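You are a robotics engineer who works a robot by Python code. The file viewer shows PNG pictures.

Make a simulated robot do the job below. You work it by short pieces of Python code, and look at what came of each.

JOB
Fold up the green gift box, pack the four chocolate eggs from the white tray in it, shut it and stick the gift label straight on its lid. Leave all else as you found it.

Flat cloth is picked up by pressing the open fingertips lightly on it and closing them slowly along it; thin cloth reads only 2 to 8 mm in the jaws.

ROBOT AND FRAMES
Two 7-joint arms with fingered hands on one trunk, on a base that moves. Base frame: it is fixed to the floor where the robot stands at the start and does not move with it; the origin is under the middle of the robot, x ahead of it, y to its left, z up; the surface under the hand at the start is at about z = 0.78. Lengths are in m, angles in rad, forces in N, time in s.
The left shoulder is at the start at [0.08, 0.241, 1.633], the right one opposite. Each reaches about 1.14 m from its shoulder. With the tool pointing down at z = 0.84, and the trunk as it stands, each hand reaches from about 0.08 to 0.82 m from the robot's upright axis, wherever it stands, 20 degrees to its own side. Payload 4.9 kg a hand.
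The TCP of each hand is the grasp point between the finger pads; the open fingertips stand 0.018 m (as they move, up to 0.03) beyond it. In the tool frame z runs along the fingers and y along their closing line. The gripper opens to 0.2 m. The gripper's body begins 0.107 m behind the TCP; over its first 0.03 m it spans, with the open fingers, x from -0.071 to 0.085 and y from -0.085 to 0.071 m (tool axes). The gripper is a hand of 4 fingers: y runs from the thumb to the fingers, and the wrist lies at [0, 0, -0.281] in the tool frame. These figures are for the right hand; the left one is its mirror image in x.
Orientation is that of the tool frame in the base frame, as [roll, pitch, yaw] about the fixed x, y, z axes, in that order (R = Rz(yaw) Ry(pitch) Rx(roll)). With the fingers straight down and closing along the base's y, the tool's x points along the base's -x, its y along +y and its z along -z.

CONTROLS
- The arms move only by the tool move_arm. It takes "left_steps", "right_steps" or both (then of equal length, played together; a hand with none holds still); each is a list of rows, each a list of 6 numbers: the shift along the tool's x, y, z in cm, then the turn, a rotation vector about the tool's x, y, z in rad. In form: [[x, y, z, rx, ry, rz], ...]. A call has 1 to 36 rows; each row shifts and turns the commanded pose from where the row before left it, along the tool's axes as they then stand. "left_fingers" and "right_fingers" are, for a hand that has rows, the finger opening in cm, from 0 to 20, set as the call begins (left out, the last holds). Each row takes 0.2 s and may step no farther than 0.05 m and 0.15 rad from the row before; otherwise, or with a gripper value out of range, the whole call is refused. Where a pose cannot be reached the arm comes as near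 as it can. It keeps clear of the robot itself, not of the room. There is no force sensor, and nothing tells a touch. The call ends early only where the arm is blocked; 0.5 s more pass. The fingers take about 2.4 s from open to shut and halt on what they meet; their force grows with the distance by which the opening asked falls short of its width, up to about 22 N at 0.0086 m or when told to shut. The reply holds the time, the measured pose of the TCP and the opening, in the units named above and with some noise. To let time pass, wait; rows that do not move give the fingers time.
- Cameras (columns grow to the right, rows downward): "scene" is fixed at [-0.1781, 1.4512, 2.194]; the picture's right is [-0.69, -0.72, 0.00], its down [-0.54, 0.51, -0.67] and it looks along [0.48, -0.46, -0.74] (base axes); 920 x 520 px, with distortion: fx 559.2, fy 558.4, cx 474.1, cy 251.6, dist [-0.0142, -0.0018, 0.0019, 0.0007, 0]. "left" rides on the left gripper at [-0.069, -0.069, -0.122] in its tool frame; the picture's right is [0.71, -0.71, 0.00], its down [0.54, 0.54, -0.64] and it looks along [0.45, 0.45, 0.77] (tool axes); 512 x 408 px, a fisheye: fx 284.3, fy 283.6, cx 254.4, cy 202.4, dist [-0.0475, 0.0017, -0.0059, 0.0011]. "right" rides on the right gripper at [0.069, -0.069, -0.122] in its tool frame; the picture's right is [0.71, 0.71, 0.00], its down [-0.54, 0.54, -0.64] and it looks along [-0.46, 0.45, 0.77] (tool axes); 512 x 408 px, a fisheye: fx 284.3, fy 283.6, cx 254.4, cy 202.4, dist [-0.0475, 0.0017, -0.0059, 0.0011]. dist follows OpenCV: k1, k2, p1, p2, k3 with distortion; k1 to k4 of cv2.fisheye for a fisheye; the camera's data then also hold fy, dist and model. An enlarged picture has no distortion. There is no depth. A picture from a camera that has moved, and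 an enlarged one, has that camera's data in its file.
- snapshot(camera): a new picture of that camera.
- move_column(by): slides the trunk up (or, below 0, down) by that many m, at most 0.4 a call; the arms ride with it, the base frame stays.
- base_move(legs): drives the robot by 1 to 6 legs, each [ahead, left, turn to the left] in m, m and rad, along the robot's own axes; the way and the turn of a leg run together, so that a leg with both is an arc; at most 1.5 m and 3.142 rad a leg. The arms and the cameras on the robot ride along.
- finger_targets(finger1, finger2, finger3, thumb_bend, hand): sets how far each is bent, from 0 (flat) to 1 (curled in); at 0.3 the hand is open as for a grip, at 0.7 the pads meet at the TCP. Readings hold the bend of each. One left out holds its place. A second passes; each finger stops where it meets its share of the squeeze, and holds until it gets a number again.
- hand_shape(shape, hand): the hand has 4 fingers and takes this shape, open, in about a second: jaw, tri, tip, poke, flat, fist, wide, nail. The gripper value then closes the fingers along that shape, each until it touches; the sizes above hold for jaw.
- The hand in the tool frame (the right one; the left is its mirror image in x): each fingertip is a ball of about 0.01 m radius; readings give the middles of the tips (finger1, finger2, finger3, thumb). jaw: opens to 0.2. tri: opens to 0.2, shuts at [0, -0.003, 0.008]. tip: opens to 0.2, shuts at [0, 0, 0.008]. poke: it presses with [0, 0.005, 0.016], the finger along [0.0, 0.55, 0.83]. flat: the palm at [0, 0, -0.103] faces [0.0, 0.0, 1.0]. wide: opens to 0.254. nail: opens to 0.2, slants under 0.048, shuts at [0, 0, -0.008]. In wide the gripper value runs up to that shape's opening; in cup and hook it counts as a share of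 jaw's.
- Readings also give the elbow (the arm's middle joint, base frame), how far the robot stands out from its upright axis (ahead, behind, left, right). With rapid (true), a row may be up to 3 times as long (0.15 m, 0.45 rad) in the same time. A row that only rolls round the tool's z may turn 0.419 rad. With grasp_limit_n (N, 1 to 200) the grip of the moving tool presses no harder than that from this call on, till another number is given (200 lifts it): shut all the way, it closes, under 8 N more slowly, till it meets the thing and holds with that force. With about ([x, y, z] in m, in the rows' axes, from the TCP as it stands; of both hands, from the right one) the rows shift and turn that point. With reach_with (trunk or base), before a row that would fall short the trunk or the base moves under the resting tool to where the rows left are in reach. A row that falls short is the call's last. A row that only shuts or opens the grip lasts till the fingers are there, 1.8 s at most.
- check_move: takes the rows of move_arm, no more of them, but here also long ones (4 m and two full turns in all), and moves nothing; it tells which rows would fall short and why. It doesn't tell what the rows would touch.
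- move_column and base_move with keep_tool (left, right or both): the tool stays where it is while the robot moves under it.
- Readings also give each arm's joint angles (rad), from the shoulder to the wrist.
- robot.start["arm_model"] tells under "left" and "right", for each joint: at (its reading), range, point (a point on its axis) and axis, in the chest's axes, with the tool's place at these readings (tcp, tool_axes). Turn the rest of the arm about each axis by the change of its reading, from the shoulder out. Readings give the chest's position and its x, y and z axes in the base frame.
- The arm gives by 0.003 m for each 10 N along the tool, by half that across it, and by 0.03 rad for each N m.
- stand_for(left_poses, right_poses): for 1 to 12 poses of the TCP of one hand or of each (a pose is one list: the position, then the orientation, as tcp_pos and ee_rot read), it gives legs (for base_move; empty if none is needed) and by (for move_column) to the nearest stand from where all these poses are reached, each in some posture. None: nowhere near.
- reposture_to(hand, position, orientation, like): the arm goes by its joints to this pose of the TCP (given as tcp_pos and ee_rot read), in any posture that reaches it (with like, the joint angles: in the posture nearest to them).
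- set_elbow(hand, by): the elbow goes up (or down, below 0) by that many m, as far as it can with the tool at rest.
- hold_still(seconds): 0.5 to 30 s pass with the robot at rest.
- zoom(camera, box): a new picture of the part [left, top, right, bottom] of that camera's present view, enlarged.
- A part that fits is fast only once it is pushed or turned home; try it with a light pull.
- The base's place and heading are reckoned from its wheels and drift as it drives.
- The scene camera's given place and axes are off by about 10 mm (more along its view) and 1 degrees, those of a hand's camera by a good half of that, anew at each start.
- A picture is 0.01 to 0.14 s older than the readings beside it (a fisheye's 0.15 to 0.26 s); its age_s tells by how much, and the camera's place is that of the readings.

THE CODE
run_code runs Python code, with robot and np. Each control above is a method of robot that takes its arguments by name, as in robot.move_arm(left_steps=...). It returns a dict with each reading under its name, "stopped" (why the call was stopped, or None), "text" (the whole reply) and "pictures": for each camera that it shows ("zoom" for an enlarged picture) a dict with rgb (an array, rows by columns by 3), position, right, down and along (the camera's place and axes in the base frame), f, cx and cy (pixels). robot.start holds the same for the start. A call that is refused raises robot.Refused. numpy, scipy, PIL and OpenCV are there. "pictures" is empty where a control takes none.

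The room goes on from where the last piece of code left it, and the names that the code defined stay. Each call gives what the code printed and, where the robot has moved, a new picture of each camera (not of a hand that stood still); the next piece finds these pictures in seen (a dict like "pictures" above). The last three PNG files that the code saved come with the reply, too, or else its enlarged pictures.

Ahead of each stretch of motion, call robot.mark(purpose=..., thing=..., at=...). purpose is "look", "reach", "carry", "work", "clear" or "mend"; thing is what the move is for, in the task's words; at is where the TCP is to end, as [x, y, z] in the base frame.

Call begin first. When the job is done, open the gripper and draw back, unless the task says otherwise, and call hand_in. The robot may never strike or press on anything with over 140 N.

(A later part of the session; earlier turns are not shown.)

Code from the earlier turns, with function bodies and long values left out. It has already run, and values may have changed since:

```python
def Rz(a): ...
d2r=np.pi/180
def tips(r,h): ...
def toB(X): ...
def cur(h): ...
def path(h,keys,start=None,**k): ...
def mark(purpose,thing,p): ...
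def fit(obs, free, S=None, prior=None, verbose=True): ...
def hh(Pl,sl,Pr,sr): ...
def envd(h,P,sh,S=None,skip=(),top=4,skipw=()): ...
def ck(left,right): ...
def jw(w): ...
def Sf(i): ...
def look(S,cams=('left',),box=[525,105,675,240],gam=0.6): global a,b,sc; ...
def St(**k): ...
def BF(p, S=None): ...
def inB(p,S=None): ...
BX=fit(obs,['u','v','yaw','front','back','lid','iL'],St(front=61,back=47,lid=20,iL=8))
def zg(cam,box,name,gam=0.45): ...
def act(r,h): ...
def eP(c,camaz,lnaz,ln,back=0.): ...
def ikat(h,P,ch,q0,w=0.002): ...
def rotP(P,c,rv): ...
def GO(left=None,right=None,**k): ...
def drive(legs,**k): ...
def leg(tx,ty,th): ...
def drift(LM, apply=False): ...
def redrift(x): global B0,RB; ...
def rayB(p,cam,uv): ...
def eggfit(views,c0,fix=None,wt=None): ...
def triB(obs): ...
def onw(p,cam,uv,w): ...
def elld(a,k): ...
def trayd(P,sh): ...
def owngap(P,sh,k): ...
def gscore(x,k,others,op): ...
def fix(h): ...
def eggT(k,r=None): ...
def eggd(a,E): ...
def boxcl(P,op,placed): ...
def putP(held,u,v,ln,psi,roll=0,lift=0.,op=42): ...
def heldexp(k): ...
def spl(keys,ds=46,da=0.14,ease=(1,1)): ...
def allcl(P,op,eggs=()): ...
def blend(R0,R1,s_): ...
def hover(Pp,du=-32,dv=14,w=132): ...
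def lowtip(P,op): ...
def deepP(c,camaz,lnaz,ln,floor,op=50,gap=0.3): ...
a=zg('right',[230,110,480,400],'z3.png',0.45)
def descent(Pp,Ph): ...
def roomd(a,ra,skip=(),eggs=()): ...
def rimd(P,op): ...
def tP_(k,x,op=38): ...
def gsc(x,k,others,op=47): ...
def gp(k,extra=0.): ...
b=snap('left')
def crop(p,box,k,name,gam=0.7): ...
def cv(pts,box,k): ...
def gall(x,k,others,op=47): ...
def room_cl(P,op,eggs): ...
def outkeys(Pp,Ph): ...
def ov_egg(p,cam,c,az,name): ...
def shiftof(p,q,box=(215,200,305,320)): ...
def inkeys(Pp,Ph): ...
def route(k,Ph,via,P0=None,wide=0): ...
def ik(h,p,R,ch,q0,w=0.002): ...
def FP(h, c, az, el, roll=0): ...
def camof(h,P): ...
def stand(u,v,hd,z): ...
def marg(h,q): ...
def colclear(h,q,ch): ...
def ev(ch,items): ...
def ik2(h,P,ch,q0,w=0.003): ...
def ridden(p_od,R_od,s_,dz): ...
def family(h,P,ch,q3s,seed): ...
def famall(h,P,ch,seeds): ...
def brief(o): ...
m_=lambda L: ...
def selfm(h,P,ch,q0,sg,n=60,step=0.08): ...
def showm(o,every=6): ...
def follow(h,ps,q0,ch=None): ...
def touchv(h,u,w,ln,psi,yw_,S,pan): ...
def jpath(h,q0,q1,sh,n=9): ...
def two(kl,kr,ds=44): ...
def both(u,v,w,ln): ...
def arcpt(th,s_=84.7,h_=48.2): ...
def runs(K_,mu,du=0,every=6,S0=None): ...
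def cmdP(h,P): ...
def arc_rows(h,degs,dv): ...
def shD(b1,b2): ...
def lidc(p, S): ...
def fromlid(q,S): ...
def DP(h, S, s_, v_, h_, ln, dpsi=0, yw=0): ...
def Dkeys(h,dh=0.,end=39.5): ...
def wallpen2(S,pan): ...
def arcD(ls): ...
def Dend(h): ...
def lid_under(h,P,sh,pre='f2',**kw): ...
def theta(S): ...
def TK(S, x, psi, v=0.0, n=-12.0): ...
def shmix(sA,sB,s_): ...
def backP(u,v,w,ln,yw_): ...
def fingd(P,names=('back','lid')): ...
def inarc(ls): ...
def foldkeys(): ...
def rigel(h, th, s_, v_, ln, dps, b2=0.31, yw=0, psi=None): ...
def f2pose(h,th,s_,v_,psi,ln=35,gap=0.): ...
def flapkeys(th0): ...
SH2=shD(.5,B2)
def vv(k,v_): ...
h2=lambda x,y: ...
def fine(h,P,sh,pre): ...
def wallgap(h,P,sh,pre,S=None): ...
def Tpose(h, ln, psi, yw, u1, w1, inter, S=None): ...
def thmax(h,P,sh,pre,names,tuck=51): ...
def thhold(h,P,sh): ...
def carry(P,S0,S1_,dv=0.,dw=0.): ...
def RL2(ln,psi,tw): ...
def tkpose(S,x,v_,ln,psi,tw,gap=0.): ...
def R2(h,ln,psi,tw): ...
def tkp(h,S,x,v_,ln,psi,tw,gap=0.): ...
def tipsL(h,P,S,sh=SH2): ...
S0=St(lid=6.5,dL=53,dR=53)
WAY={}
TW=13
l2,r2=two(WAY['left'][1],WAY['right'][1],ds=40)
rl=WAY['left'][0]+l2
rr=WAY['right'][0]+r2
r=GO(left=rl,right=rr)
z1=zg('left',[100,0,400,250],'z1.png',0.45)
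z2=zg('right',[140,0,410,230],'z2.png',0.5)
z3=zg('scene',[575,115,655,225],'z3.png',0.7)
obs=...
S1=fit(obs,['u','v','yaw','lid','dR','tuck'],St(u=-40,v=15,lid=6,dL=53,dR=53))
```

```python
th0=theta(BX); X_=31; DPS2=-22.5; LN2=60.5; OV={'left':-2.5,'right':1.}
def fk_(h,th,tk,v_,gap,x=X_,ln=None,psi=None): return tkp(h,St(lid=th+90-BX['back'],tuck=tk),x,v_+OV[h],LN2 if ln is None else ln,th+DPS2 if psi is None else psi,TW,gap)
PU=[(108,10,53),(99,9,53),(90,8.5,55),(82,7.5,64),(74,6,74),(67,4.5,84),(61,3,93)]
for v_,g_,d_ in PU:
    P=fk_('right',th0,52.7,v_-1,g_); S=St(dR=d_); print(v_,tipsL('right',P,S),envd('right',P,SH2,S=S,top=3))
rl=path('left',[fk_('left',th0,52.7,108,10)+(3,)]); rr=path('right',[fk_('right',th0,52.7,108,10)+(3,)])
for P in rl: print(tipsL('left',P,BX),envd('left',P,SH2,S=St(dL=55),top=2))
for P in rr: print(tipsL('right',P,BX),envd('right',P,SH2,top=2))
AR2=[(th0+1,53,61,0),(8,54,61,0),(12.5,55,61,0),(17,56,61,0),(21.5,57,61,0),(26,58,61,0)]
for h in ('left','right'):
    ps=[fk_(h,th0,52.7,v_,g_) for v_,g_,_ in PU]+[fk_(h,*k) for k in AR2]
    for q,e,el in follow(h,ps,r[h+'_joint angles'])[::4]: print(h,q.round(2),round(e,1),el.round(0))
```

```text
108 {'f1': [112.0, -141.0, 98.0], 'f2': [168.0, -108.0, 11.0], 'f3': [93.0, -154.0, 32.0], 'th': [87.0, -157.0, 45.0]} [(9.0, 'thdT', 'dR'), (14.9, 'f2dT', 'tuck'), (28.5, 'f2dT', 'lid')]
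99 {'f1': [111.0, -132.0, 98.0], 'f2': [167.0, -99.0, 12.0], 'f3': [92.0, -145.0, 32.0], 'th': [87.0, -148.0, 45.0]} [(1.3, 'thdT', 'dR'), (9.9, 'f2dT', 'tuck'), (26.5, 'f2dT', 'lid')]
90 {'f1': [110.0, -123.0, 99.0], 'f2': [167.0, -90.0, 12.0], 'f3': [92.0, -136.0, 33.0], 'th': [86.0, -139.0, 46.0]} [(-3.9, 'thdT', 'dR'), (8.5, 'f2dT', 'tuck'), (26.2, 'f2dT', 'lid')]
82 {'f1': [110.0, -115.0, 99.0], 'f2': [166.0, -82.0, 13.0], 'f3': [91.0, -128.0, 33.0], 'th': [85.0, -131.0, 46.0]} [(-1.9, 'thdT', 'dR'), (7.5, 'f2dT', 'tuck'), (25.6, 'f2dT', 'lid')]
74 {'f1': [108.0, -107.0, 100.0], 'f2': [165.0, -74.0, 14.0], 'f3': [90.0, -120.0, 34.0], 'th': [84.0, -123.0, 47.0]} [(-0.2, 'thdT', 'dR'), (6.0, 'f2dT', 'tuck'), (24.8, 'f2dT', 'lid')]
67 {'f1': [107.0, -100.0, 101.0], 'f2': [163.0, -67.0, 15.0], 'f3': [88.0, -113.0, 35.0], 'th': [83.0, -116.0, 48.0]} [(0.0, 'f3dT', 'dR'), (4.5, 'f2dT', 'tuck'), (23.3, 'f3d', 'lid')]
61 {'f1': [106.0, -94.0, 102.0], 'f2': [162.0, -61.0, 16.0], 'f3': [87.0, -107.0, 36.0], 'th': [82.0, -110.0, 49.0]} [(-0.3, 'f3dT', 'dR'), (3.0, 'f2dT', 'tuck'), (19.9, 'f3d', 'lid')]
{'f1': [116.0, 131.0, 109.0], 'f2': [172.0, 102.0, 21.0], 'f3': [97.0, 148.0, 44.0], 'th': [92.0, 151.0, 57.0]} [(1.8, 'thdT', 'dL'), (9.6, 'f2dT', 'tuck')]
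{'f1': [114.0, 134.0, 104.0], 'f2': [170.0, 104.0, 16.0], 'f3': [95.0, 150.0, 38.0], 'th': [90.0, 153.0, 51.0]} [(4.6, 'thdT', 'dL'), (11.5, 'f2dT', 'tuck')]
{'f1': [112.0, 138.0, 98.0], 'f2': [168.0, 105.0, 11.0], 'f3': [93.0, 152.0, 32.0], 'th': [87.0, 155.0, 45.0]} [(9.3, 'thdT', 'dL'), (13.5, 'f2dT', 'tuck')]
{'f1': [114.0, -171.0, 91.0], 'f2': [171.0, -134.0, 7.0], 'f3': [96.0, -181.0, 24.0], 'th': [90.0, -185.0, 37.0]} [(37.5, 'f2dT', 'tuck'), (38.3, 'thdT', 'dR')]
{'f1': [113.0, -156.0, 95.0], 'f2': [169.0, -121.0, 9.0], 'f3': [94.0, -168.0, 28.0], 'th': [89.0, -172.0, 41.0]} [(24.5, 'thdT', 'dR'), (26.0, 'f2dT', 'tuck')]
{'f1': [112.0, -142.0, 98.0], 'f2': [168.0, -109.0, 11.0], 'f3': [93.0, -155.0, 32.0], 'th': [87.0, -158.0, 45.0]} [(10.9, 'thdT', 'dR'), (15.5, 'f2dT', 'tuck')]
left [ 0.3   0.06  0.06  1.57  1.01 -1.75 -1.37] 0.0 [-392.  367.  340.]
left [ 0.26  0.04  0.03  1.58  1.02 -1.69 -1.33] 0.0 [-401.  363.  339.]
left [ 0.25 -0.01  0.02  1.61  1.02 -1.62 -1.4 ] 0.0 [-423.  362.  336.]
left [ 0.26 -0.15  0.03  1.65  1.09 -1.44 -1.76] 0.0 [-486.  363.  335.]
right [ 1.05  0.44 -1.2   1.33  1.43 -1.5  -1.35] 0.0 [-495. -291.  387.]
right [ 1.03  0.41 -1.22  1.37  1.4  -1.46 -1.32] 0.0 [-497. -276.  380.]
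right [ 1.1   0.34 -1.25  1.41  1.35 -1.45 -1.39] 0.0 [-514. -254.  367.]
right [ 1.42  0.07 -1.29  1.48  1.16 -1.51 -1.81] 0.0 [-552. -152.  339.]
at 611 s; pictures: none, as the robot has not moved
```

```python
PLc=cur('left'); E=fk_('left',th0,52.7,109,10)
rl=[(PLc[0]+(E[0]-PLc[0])*s_+Rz(BX['yaw']*d2r)@[0,dv,0],blend(PLc[1],E[1],s_)) for s_,dv in ((.2,3),(.62,3),(1,0))]
PRc=cur('right'); E=fk_('right',th0,52.7,109,10); rr=[(PRc[0]+(E[0]-PRc[0])*s_,blend(PRc[1],E[1],s_)) for s_ in (.25,.65,1)]
rl+=[fk_('left',th0,52.7,v_,g_) for v_,g_,_ in PU[1:]]; rr+=[fk_('right',th0,52.7,v_,g_) for v_,g_,_ in PU[1:]]
mark('work','green gift box (fold the side flaps in)',rr[-1][0])
r=GO(left=rl,right=rr)
look(St(dL=93,dR=93),cams=('left','right'),box=[545,85,675,225])
for h in ('left','right'): print(h,[lidc(t,BX).round(1).tolist() for t in toB(tips(r,h))*1000])
```

```text
t 612.9 stopped None base [0.0841, 0.0052, -0.029] chest z 1.563
  left tcpB [ -5.7 128.1 170.7] err [2.2 2.7 0.6] [4. 2. 4.] w 0.047 fingers [0.49, 0.38, 0.69, 0.7]
    tipsB [[-66.3, 117.6, 177.6], [12.8, 74.4, 240.6], [4.1, 121.3, 163.0], [-8.9, 127.2, 156.8]] q [0.248, 0.033, 0.03, 1.593, 1.014, -1.67, -1.325]
  right tcpB [-39.7 -94.9 170. ] err [ 0.2  0.1 -0.1] [-1. -3.  0.] w 0.047 fingers [0.49, 0.38, 0.68, 0.7]
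    tipsB [[-93.0, -66.1, 181.4], [-7.3, -47.7, 239.8], [-25.2, -90.8, 164.1], [-42.3, -93.7, 161.5]] q [1.033, 0.393, -1.234, 1.389, 1.388, -1.45, -1.307]
left [[105.5, 93.5, 101.7], [162.5, 62.1, 13.1], [86.1, 107.3, 33.7], [80.9, 111.3, 47.9]]
right [[109.2, -92.1, 101.5], [161.9, -61.6, 15.4], [87.1, -106.8, 32.2], [85.7, -112.2, 48.9]]
at 613 s; pictures: scene, right, left, o1.png, o3.png, o2.png
```

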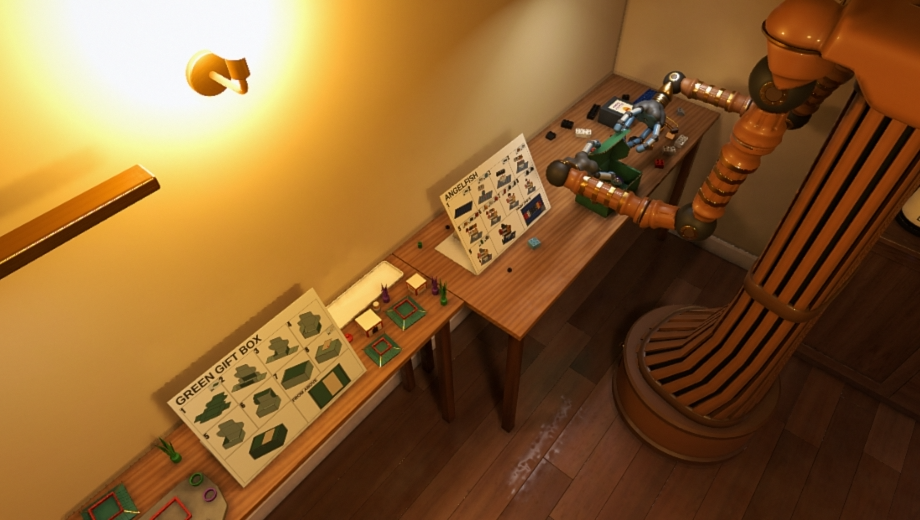

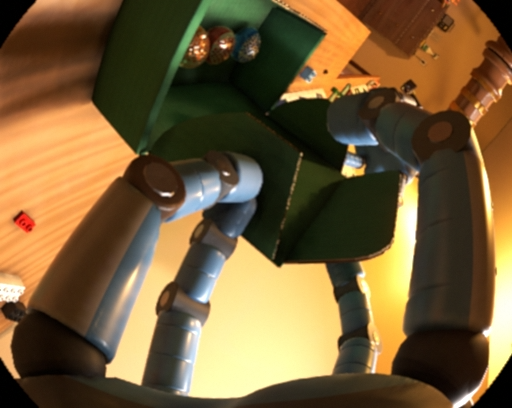

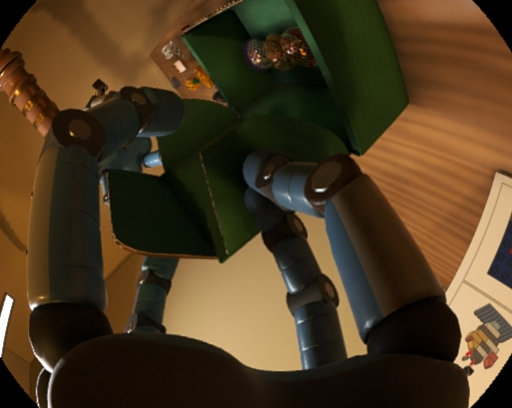

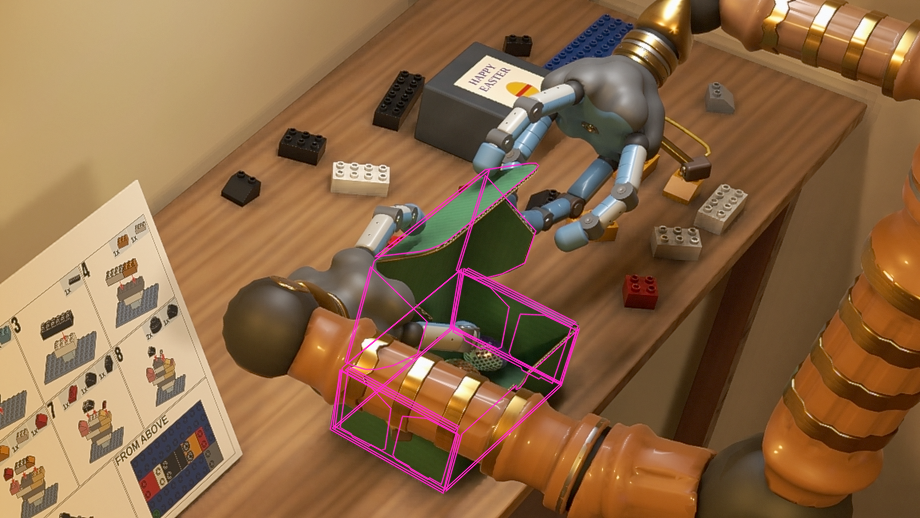

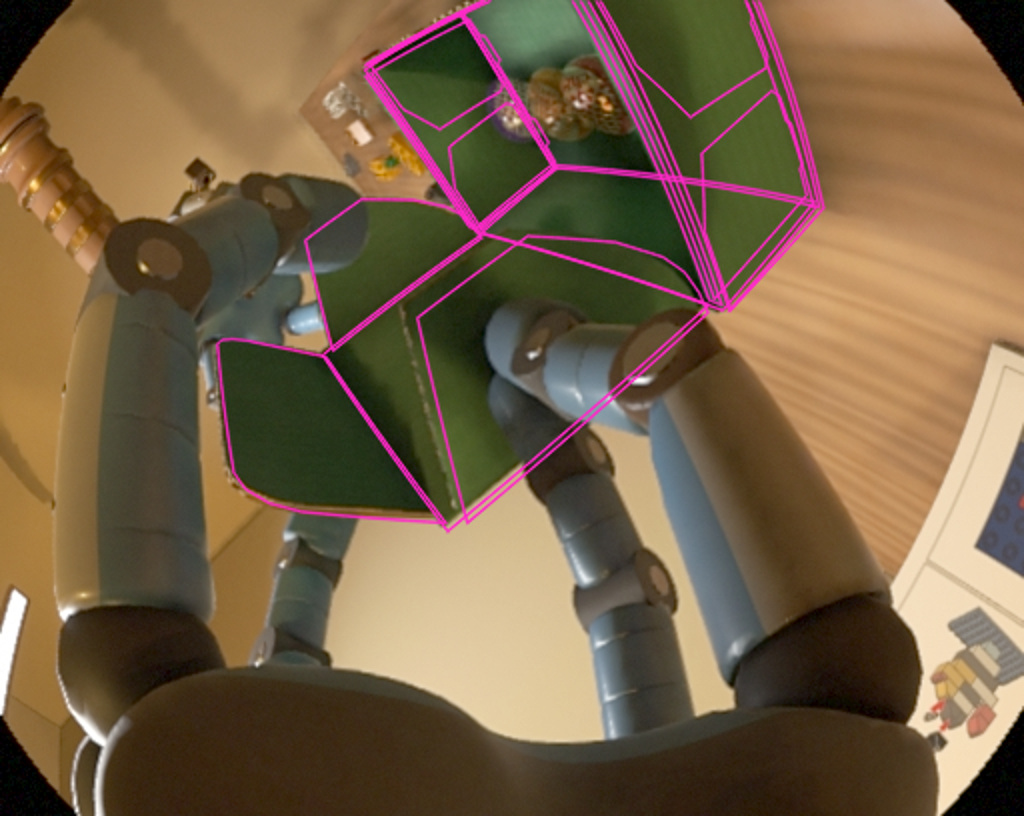

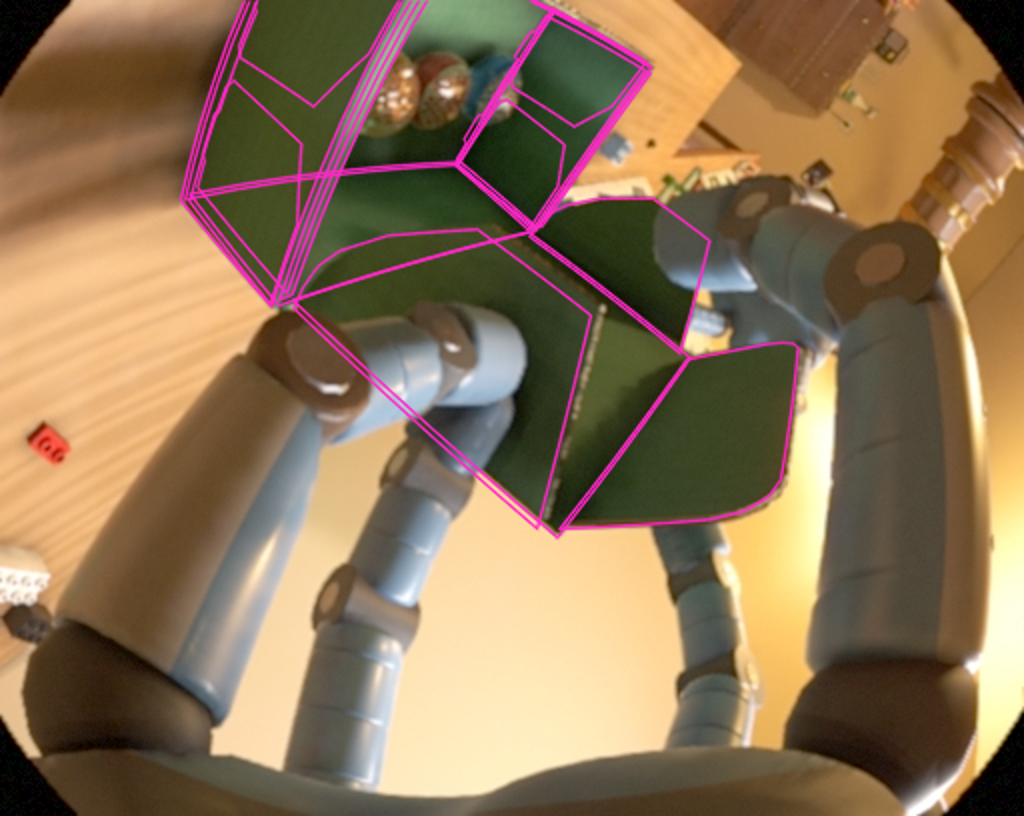

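```python
oL=[('left',b,h2(403,303),'dL',(243,166.5,0)),('left',b,h2(456,510),'dL',(269,97.5,0)),('left',b,h2(443,524),'lid',(276,97.5,0))]
oR=[('right',a,h2(603,305),'dR',(243,-166.5,0)),('right',a,h2(497,226),'dR',(202,-166.5,0)),('right',a,h2(548,518),'dR',(269,-97.5,0)),('right',a,h2(558,531),'lid',(276,-97.5,0))]
S1=fit(oL+oR,['lid','dL','dR'],St(dL=93,dR=93))
if min(S1['dL'],S1['dR'])>91:
    AR2=[(th0+1,53,61,0),(8.5,54,61,0),(13,55,61,0),(17.5,56,61,0),(22,57,61,0),(26.5,58,61,0)]
    rl=[fk_('left',*k) for k in AR2]; rr=[fk_('right',*k) for k in AR2]
    mark('work','green gift box (lid, bring the side flaps inside the walls)',rr[-1][0])
    r=GO(left=rl,right=rr)
    S_=St(dL=94,dR=94,lid=29.5,tuck=58); look(S_,cams=('left','right'),box=[545,85,675,225])
    for h in ('left','right'): print(h,[lidc(t,S_).round(1).tolist() for t in toB(tips(r,h))*1000])
```

```text
{'lid': 8.4, 'dL': 103.5, 'dR': 103.9} res [0.9 2.  1.2 2.2 1.4 1.8 1. ]
t 614.6 stopped None base [0.0841, 0.0052, -0.029] chest z 1.5624
  left tcpB [-39.1 134.5 135. ] err [ 1.4  4.3 -2.6] [-3.  0. -0.] w 0.047 fingers [0.49, 0.38, 0.69, 0.7]
    tipsB [[-97.9, 124.0, 118.9], [-49.5, 84.2, 208.5], [-25.6, 127.0, 132.8], [-36.8, 132.7, 121.0]] q [0.262, -0.148, 0.045, 1.653, 1.103, -1.445, -1.782]
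  right tcpB [-71.9 -90.4 138.3] err [ 0.5 -0.1  0.7] [-3. -6. -6.] w 0.047 fingers [0.49, 0.38, 0.68, 0.7]
    tipsB [[-125.1, -61.2, 126.8], [-67.8, -39.0, 212.4], [-56.3, -86.9, 137.4], [-71.1, -89.7, 129.4]] q [1.499, 0.056, -1.349, 1.496, 1.147, -1.515, -1.822]
left [[98.3, 95.2, 108.4], [154.5, 62.8, 20.4], [79.0, 108.7, 38.7], [73.7, 112.7, 54.5]]
right [[105.4, -91.9, 105.2], [158.2, -61.7, 19.1], [82.9, -107.5, 36.2], [82.1, -112.4, 52.6]]
at 615 s; pictures: scene, right, left, o1.png, o3.png, o2.png
```

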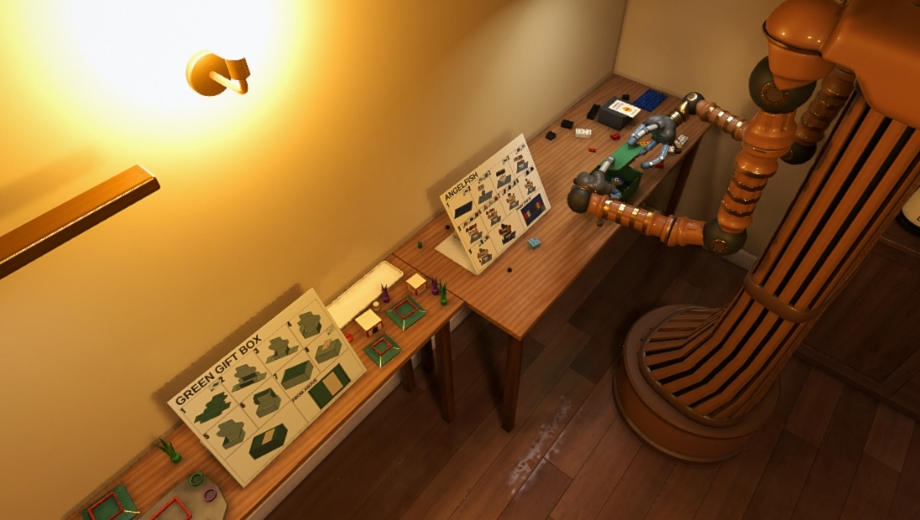

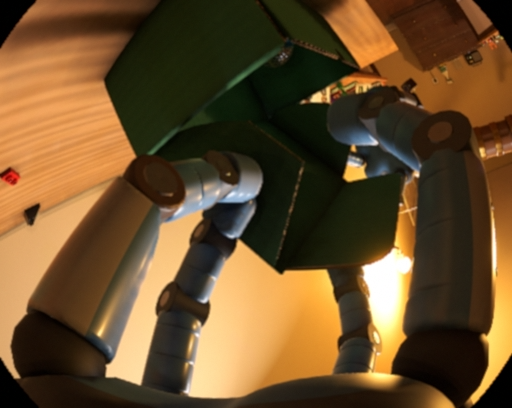

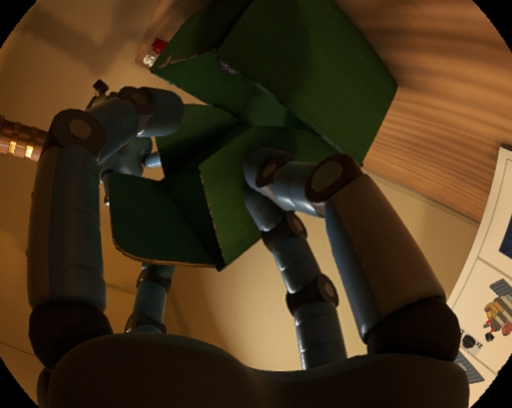

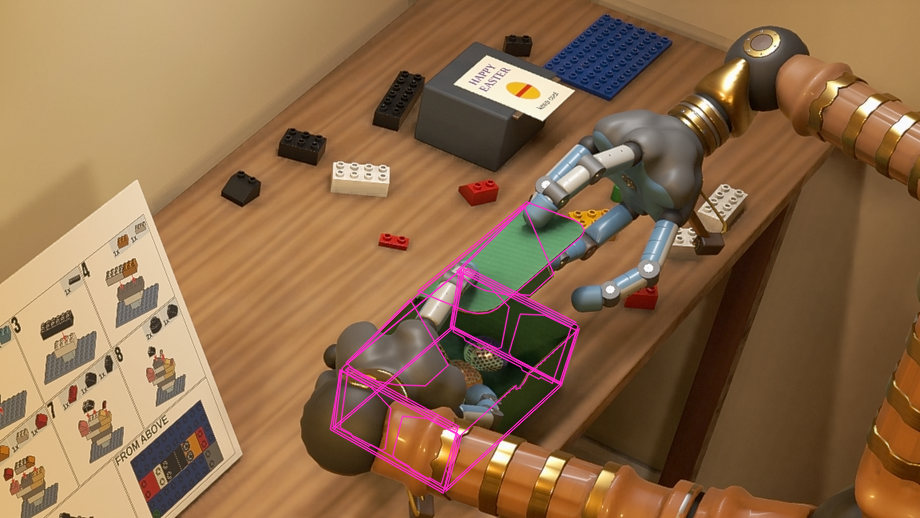

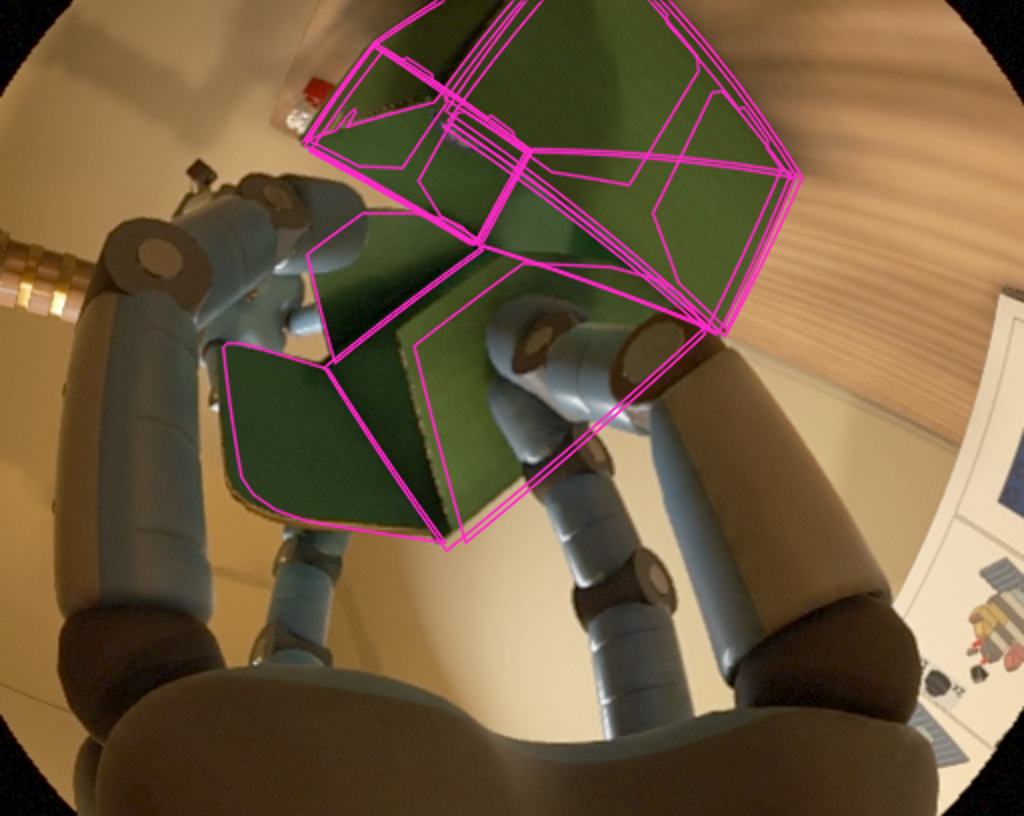

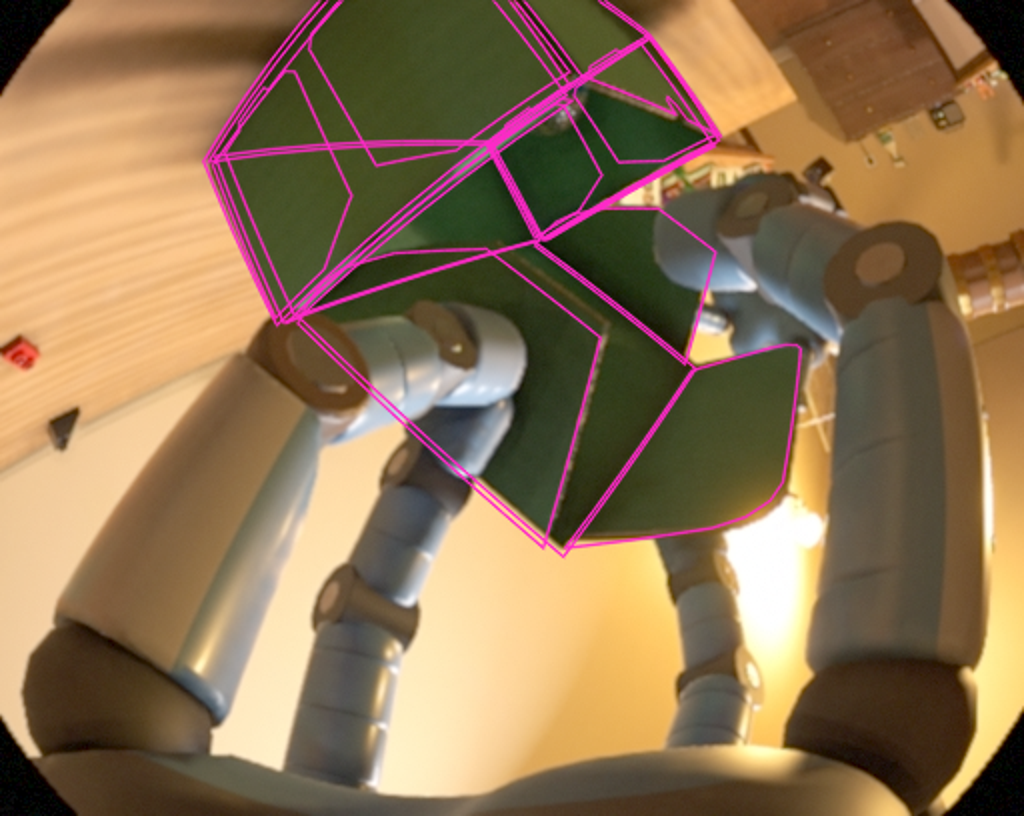

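```python
obs=[('left',b,h2(398,330),'dL',(243,166.5,0)),('left',b,h2(452,528),'dL',(269,97.5,0)),('left',b,h2(443,539),'lid',(276,97.5,0)),('left',b,h2(216,342),'tuck',(347,-78,0)),
('right',a,h2(608,323),'dR',(243,-166.5,0)),('right',a,h2(555,530),'dR',(269,-97.5,0)),('right',a,h2(565,546),'lid',(276,-97.5,0)),('right',a,h2(806,343),'tuck',(347,78,0)),('left',b,h2(795,173),'base',(67.5,109,-1)),('right',a,h2(211,158),'base',(67.5,-109,-1))]
S1=fit(obs,['u','lid','tuck','dL','dR'],St(lid=30,dL=98,dR=98,tuck=55))
AR3=[(30,57,61,0,31,59,6),(34,57,61.5,0,31,56,7),(37.5,57,62,0,31,53,7.5),(40,57,62,0,31,51,8)]
for k in AR3:
    S=St(lid=k[0]+3,tuck=k[1],dL=87,dR=87); P=fk_('right',*k); print(k,tipsL('right',P,S),envd('right',P,SH2,S=S,top=4,skip=('f2dT',)))
S40=St(lid=43,tuck=55,dL=87,dR=87); VT=-12
FK=((43,55,44,4),(43.2,62,44,6.5),(43.5,70,43.5,10),(43.8,77,43,13),(44.2,84,43,16.5),(44.6,91,42.5,20),(45,97,42,22.5),(45,102,42,24.5))
def foldkeys(): return [TK(St(lid=l_,tuck=t_),x,ps,v=VT) for l_,t_,x,ps in FK]
K_=foldkeys(); PL40=fk_('left',*AR3[-1]); PR40=fk_('right',*AR3[-1]); print([hh(PL40,SH2,P,jw(62)) for P in K_[:3]])
p=inB(PR40[0]); print(p.round(0),inB(K_[0][0]).round(0))
relR=[(BF(p+d_),PR40[1]) for d_ in ([0,-1,4],[0,-10,14],[0,-30,24],[0,-52,30])]
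UP=(K_[0][0]+[0,0,22],K_[0][1])
kr=[relR[-1],(BF(p+[0,-60,75]),blend(PR40[1],UP[1],.35)),(BF((-22,-135,228)),blend(PR40[1],UP[1],.72)),(BF((-27,-55,236)),blend(PR40[1],UP[1],.97)),UP]
rr=spl(kr,ds=44)
for P in relR: print(inB(P[0]).round(0),envd('right',P,SH2,S=S40,top=2))
for i,P in enumerate(rr): print(i,inB(P[0]).round(0),envd('right',P,SH2,S=S40,top=1),envd('right',P,jw(62),S=S40,top=1),envd('right',P,jw(120),S=S40,top=1),hh(PL40,SH2,P,jw(62)))
print(ck([fk_('left',*k) for k in AR3],[fk_('right',*k) for k in AR3]+relR+rr))
```

```text
{'u': -43.4, 'lid': 31.4, 'tuck': 55.3, 'dL': 99.8, 'dR': 94.3} res [2.  1.6 2.6 0.4 1.2 2.6 2.4 0.5 2.1 3.3]
(30, 57, 61, 0, 31, 59, 6) {'f1': [105.0, -97.0, 107.0], 'f2': [158.0, -62.0, 19.0], 'f3': [85.0, -110.0, 41.0], 'th': [80.0, -114.0, 54.0]} [(-1.4, 'f3dT', 'dR'), (4.8, 'f2d', 'tuck'), (25.4, 'f3d', 'lid'), (27.4, 'f1dT', 'sR')]
(34, 57, 61.5, 0, 31, 56, 7) {'f1': [112.0, -102.0, 109.0], 'f2': [158.0, -63.0, 19.0], 'f3': [89.0, -115.0, 44.0], 'th': [85.0, -118.0, 57.0]} [(2.9, 'f3dT', 'dR'), (5.3, 'f2d', 'tuck'), (24.3, 'f1dT', 'oR'), (24.5, 'f1dT', 'front')]
(37.5, 57, 62, 0, 31, 53, 7.5) {'f1': [118.0, -106.0, 110.0], 'f2': [158.0, -63.0, 19.0], 'f3': [93.0, -119.0, 46.0], 'th': [89.0, -123.0, 59.0]} [(5.8, 'f2d', 'tuck'), (7.0, 'f3dT', 'dR'), (23.2, 'f1dT', 'front'), (23.4, 'f1dT', 'oR')]
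(40, 57, 62, 0, 31, 51, 8) {'f1': [123.0, -109.0, 111.0], 'f2': [158.0, -63.0, 19.0], 'f3': [95.0, -121.0, 47.0], 'th': [93.0, -126.0, 61.0]} [(6.1, 'f2d', 'tuck'), (9.4, 'f3dT', 'dR'), (23.1, 'f1dT', 'front'), (23.6, 'f1dT', 'oR')]
[(20.0, 'f2dT', 'f1d'), (19.6, 'f2dT', 'f1d'), (19.3, 'f2dT', 'f1d')]
[ -39. -126.  124.] [-31. -12. 198.]
[ -39. -127.  128.] [(2.9, 'f2dT', 'tuck'), (10.5, 'f3dT', 'dR')]
[ -39. -136.  138.] [(12.9, 'f2dT', 'tuck'), (19.8, 'f3dT', 'dR')]
[ -39. -156.  148.] [(22.9, 'f2dT', 'tuck'), (34.9, 'f2dT', 'lid')]
[ -39. -178.  154.] [(34.6, 'f2dT', 'tuck'), (42.4, 'f2dT', 'lid')]
0 [ -39. -181.  161.] [(39.3, 'f2dT', 'tuck')] [(44.8, 'f2dT', 'tuck')] [(35.7, 'f2dT', 'tuck')] (186.2, 'f2dT', 'f2d')
1 [ -39. -184.  173.] [(46.3, 'f2dT', 'tuck')] [(48.4, 'f2dT', 'lid')] [(42.1, 'f2dT', 'tuck')] (188.2, 'f2dT', 'f2d')
2 [ -39. -186.  189.] [(52.8, 'f2dT', 'lid')] [(51.9, 'f2dT', 'lid')] [(47.6, 'f2dT', 'lid')] (189.3, 'f2dT', 'f2d')
3 [ -39. -185.  201.] [(55.8, 'f2dT', 'lid')] [(54.5, 'f2dT', 'lid')] [(50.7, 'f2dT', 'lid')] (189.4, 'f2dT', 'f2d')
4 [ -34. -174.  213.] [(49.3, 'f1dT', 'tuck')] [(50.2, 'f2dT', 'lid')] [(47.8, 'f1dT', 'tuck')] (180.7, 'f2dT', 'f2d')
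5 [ -26. -154.  223.] [(34.5, 'f1dT', 'tuck')] [(40.7, 'f1dT', 'tuck')] [(33.0, 'f1dT', 'tuck')] (164.8, 'f2dT', 'f2d')
6 [ -22. -133.  228.] [(30.2, 'f1dT', 'tuck')] [(32.3, 'f1dT', 'tuck')] [(30.1, 'f1dT', 'tuck')] (147.3, 'f2dT', 'f1d')
7 [-24. -95. 234.] [(33.9, 'thdT', 'tuck')] [(35.2, 'f1dT', 'tuck')] [(35.8, 'f1dT', 'tuck')] (109.9, 'f2dT', 'f1d')
8 [-27. -56. 236.] [(36.6, 'thdT', 'tuck')] [(36.0, 'thdT', 'tuck')] [(37.6, 'thdT', 'tuck')] (72.8, 'f2dT', 'f1d')
9 [-29. -27. 228.] [(29.2, 'f3dT', 'tuck')] [(29.5, 'thdT', 'tuck')] [(29.5, 'thdT', 'tuck')] (44.0, 'f2d', 'f1d')
10 [-31. -12. 220.] [(21.3, 'f3dT', 'tuck')] [(21.9, 'f1dT', 'tuck')] [(22.3, 'f1dT', 'tuck')] (27.3, 'f2d', 'f1d')
every row is in reach
at 615 s; pictures: scene
```

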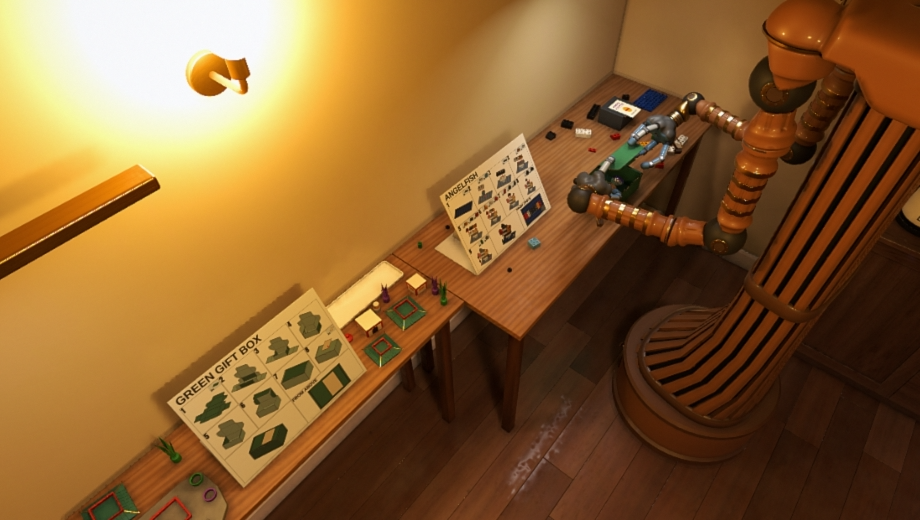

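```python
AR3=[(29.5,57.5,61,0,31,59.5,6),(33,57,61.5,0,31,56.5,7),(36.3,57,62,0,31,53.5,7.5),(38.7,57,62,0,31,51,8)]
rl=[fk_('left',*k) for k in AR3]; rr=[fk_('right',*k) for k in AR3]
mark('work','green gift box (lid)',rr[-1][0])
r=GO(left=rl,right=rr)
look(S40,cams=('left','right'),box=[545,85,675,225])
for h in ('left','right'): print(h,[lidc(t,S40).round(1).tolist() for t in toB(tips(r,h))*1000])
```

```text
t 616.9 stopped None base [0.0841, 0.0052, -0.029] chest z 1.5625
  left tcpB [-58.2 148.8 125.1] err [ 2.2  3.1 -1.1] [-1. -1.  3.] w 0.047 fingers [0.49, 0.37, 0.69, 0.7]
    tipsB [[-115.0, 140.1, 102.1], [-73.1, 87.4, 190.9], [-45.2, 140.9, 124.6], [-54.6, 149.3, 111.3]] q [0.243, -0.239, 0.038, 1.784, 0.96, -1.368, -1.806]
  right tcpB [ -94.5 -101.   126.3] err [ 1.6 -1.5  0.1] [-4. -7. -2.] w 0.047 fingers [0.49, 0.38, 0.68, 0.7]
    tipsB [[-146.5, -73.7, 107.5], [-92.6, -37.5, 190.5], [-79.1, -97.4, 127.1], [-93.2, -101.9, 117.4]] q [1.497, -0.199, -1.082, 1.637, 0.775, -1.672, -2.03]
left [[120.4, 108.8, 108.0], [156.8, 62.6, 13.4], [93.3, 119.5, 40.8], [89.8, 126.5, 57.3]]
right [[124.8, -107.4, 105.0], [157.4, -63.8, 14.7], [94.7, -121.2, 38.6], [95.9, -127.6, 55.1]]
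at 617 s; pictures: scene, right, left, o1.png, o3.png, o2.png
```

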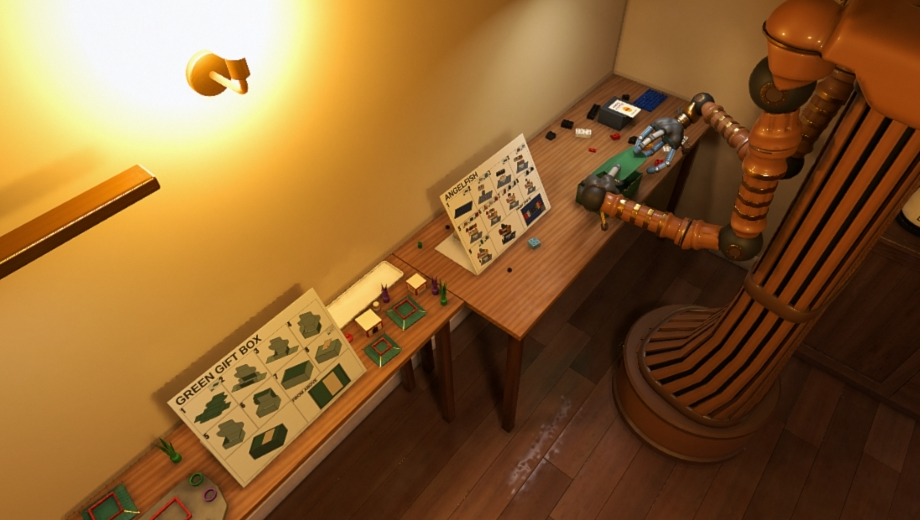

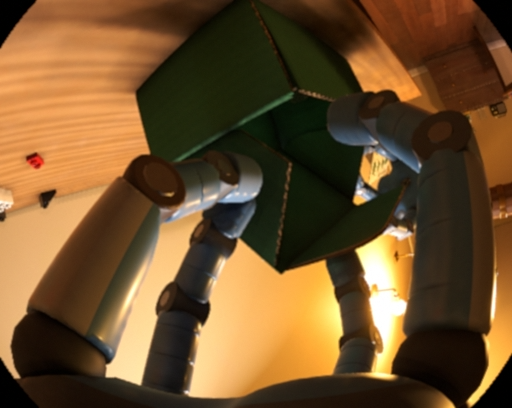

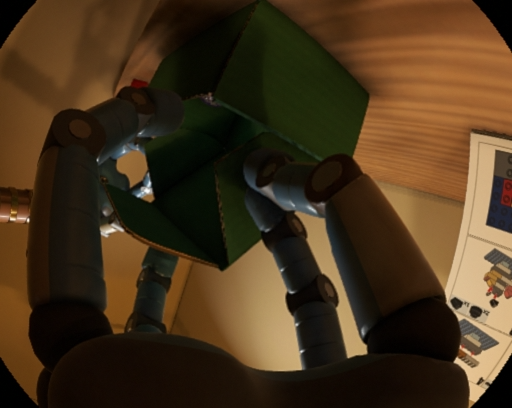

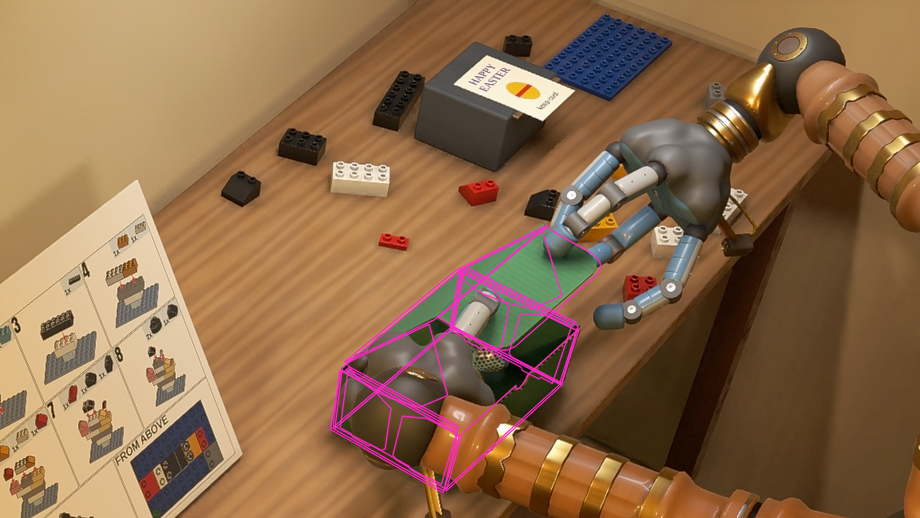

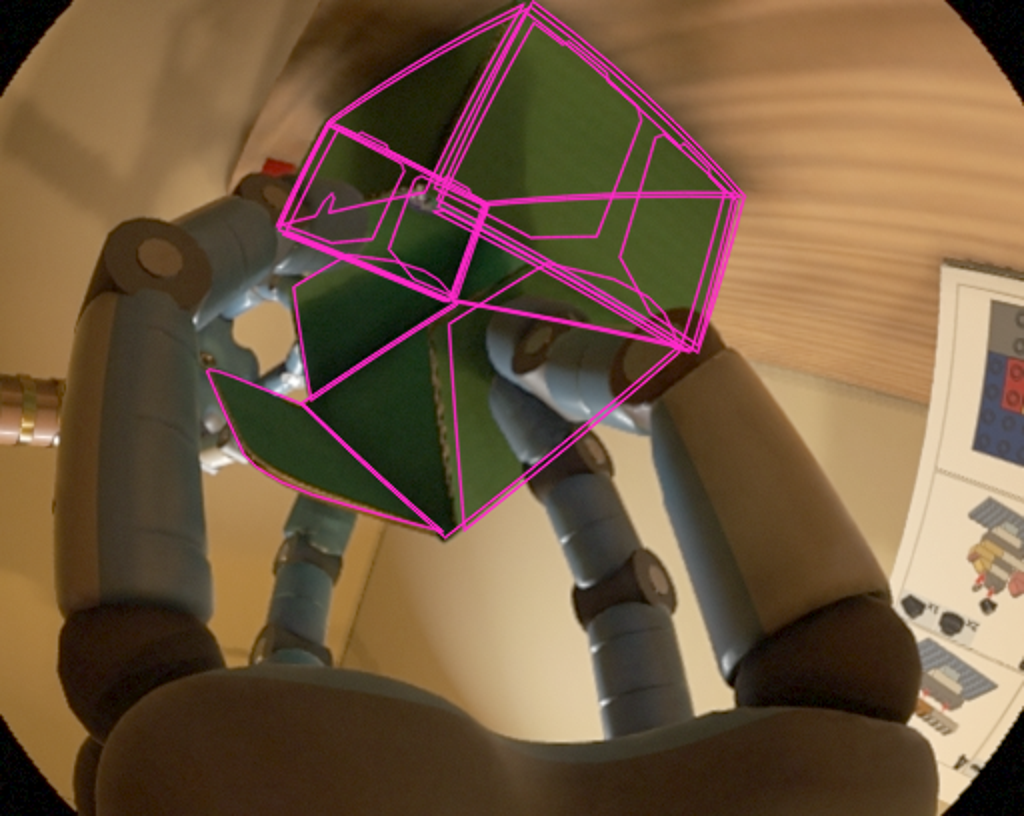

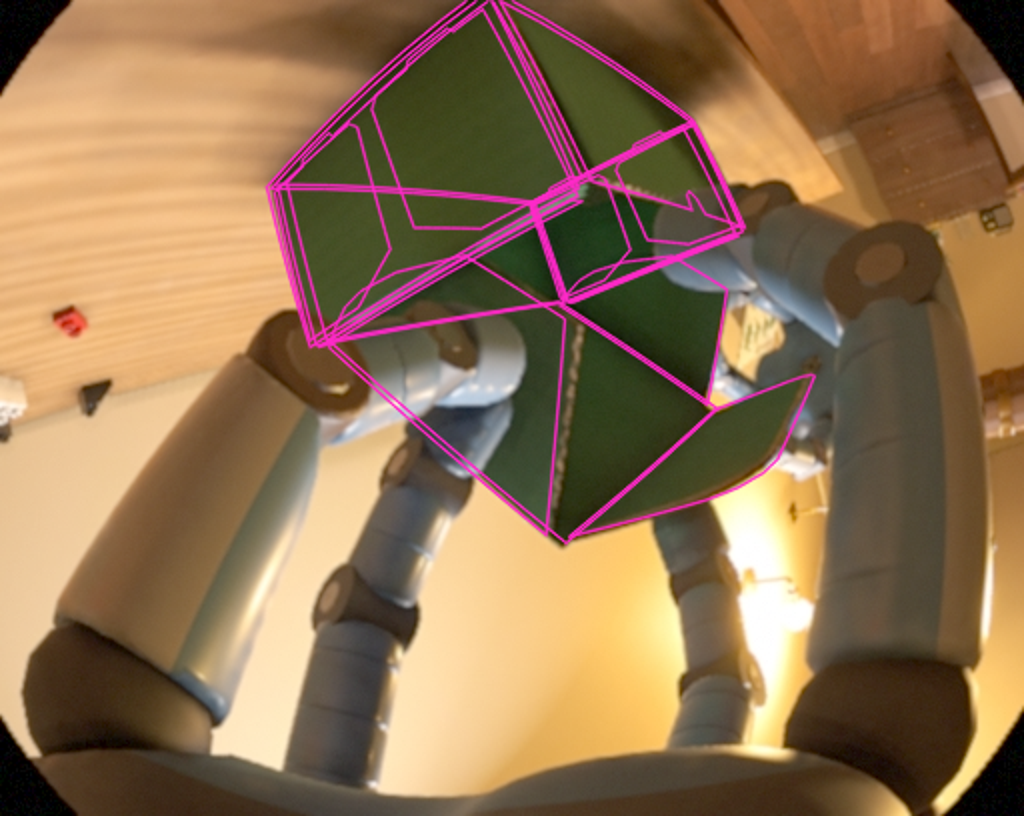

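```python
PR40=cur('right'); PL40=cur('left'); p=inB(PR40[0])
relR=[(BF(p+d_),PR40[1]) for d_ in ([0,-1,5],[0,-12,16],[0,-34,27],[0,-50,38])]
mark('clear','green gift box (right side flap)',relR[-1][0])
r=GO(right=relR)
look(S40,cams=('left','right'),box=[545,85,675,225])
```

```text
t 618.8 stopped None base [0.0841, 0.0052, -0.029] chest z 1.5624
  right tcpB [-102.9 -150.4  164.5] err [ 0.3 -1.3  0.3] [-3. -4. -1.] w 0.047 fingers [0.49, 0.38, 0.68, 0.7]
    tipsB [[-155.0, -123.1, 145.8], [-100.9, -86.9, 228.7], [-87.5, -146.8, 165.3], [-101.7, -151.3, 155.6]] q [1.508, -0.098, -1.096, 1.695, 0.873, -1.735, -1.943]
at 619 s; pictures: scene, right, o1.png, o3.png, o2.png
```

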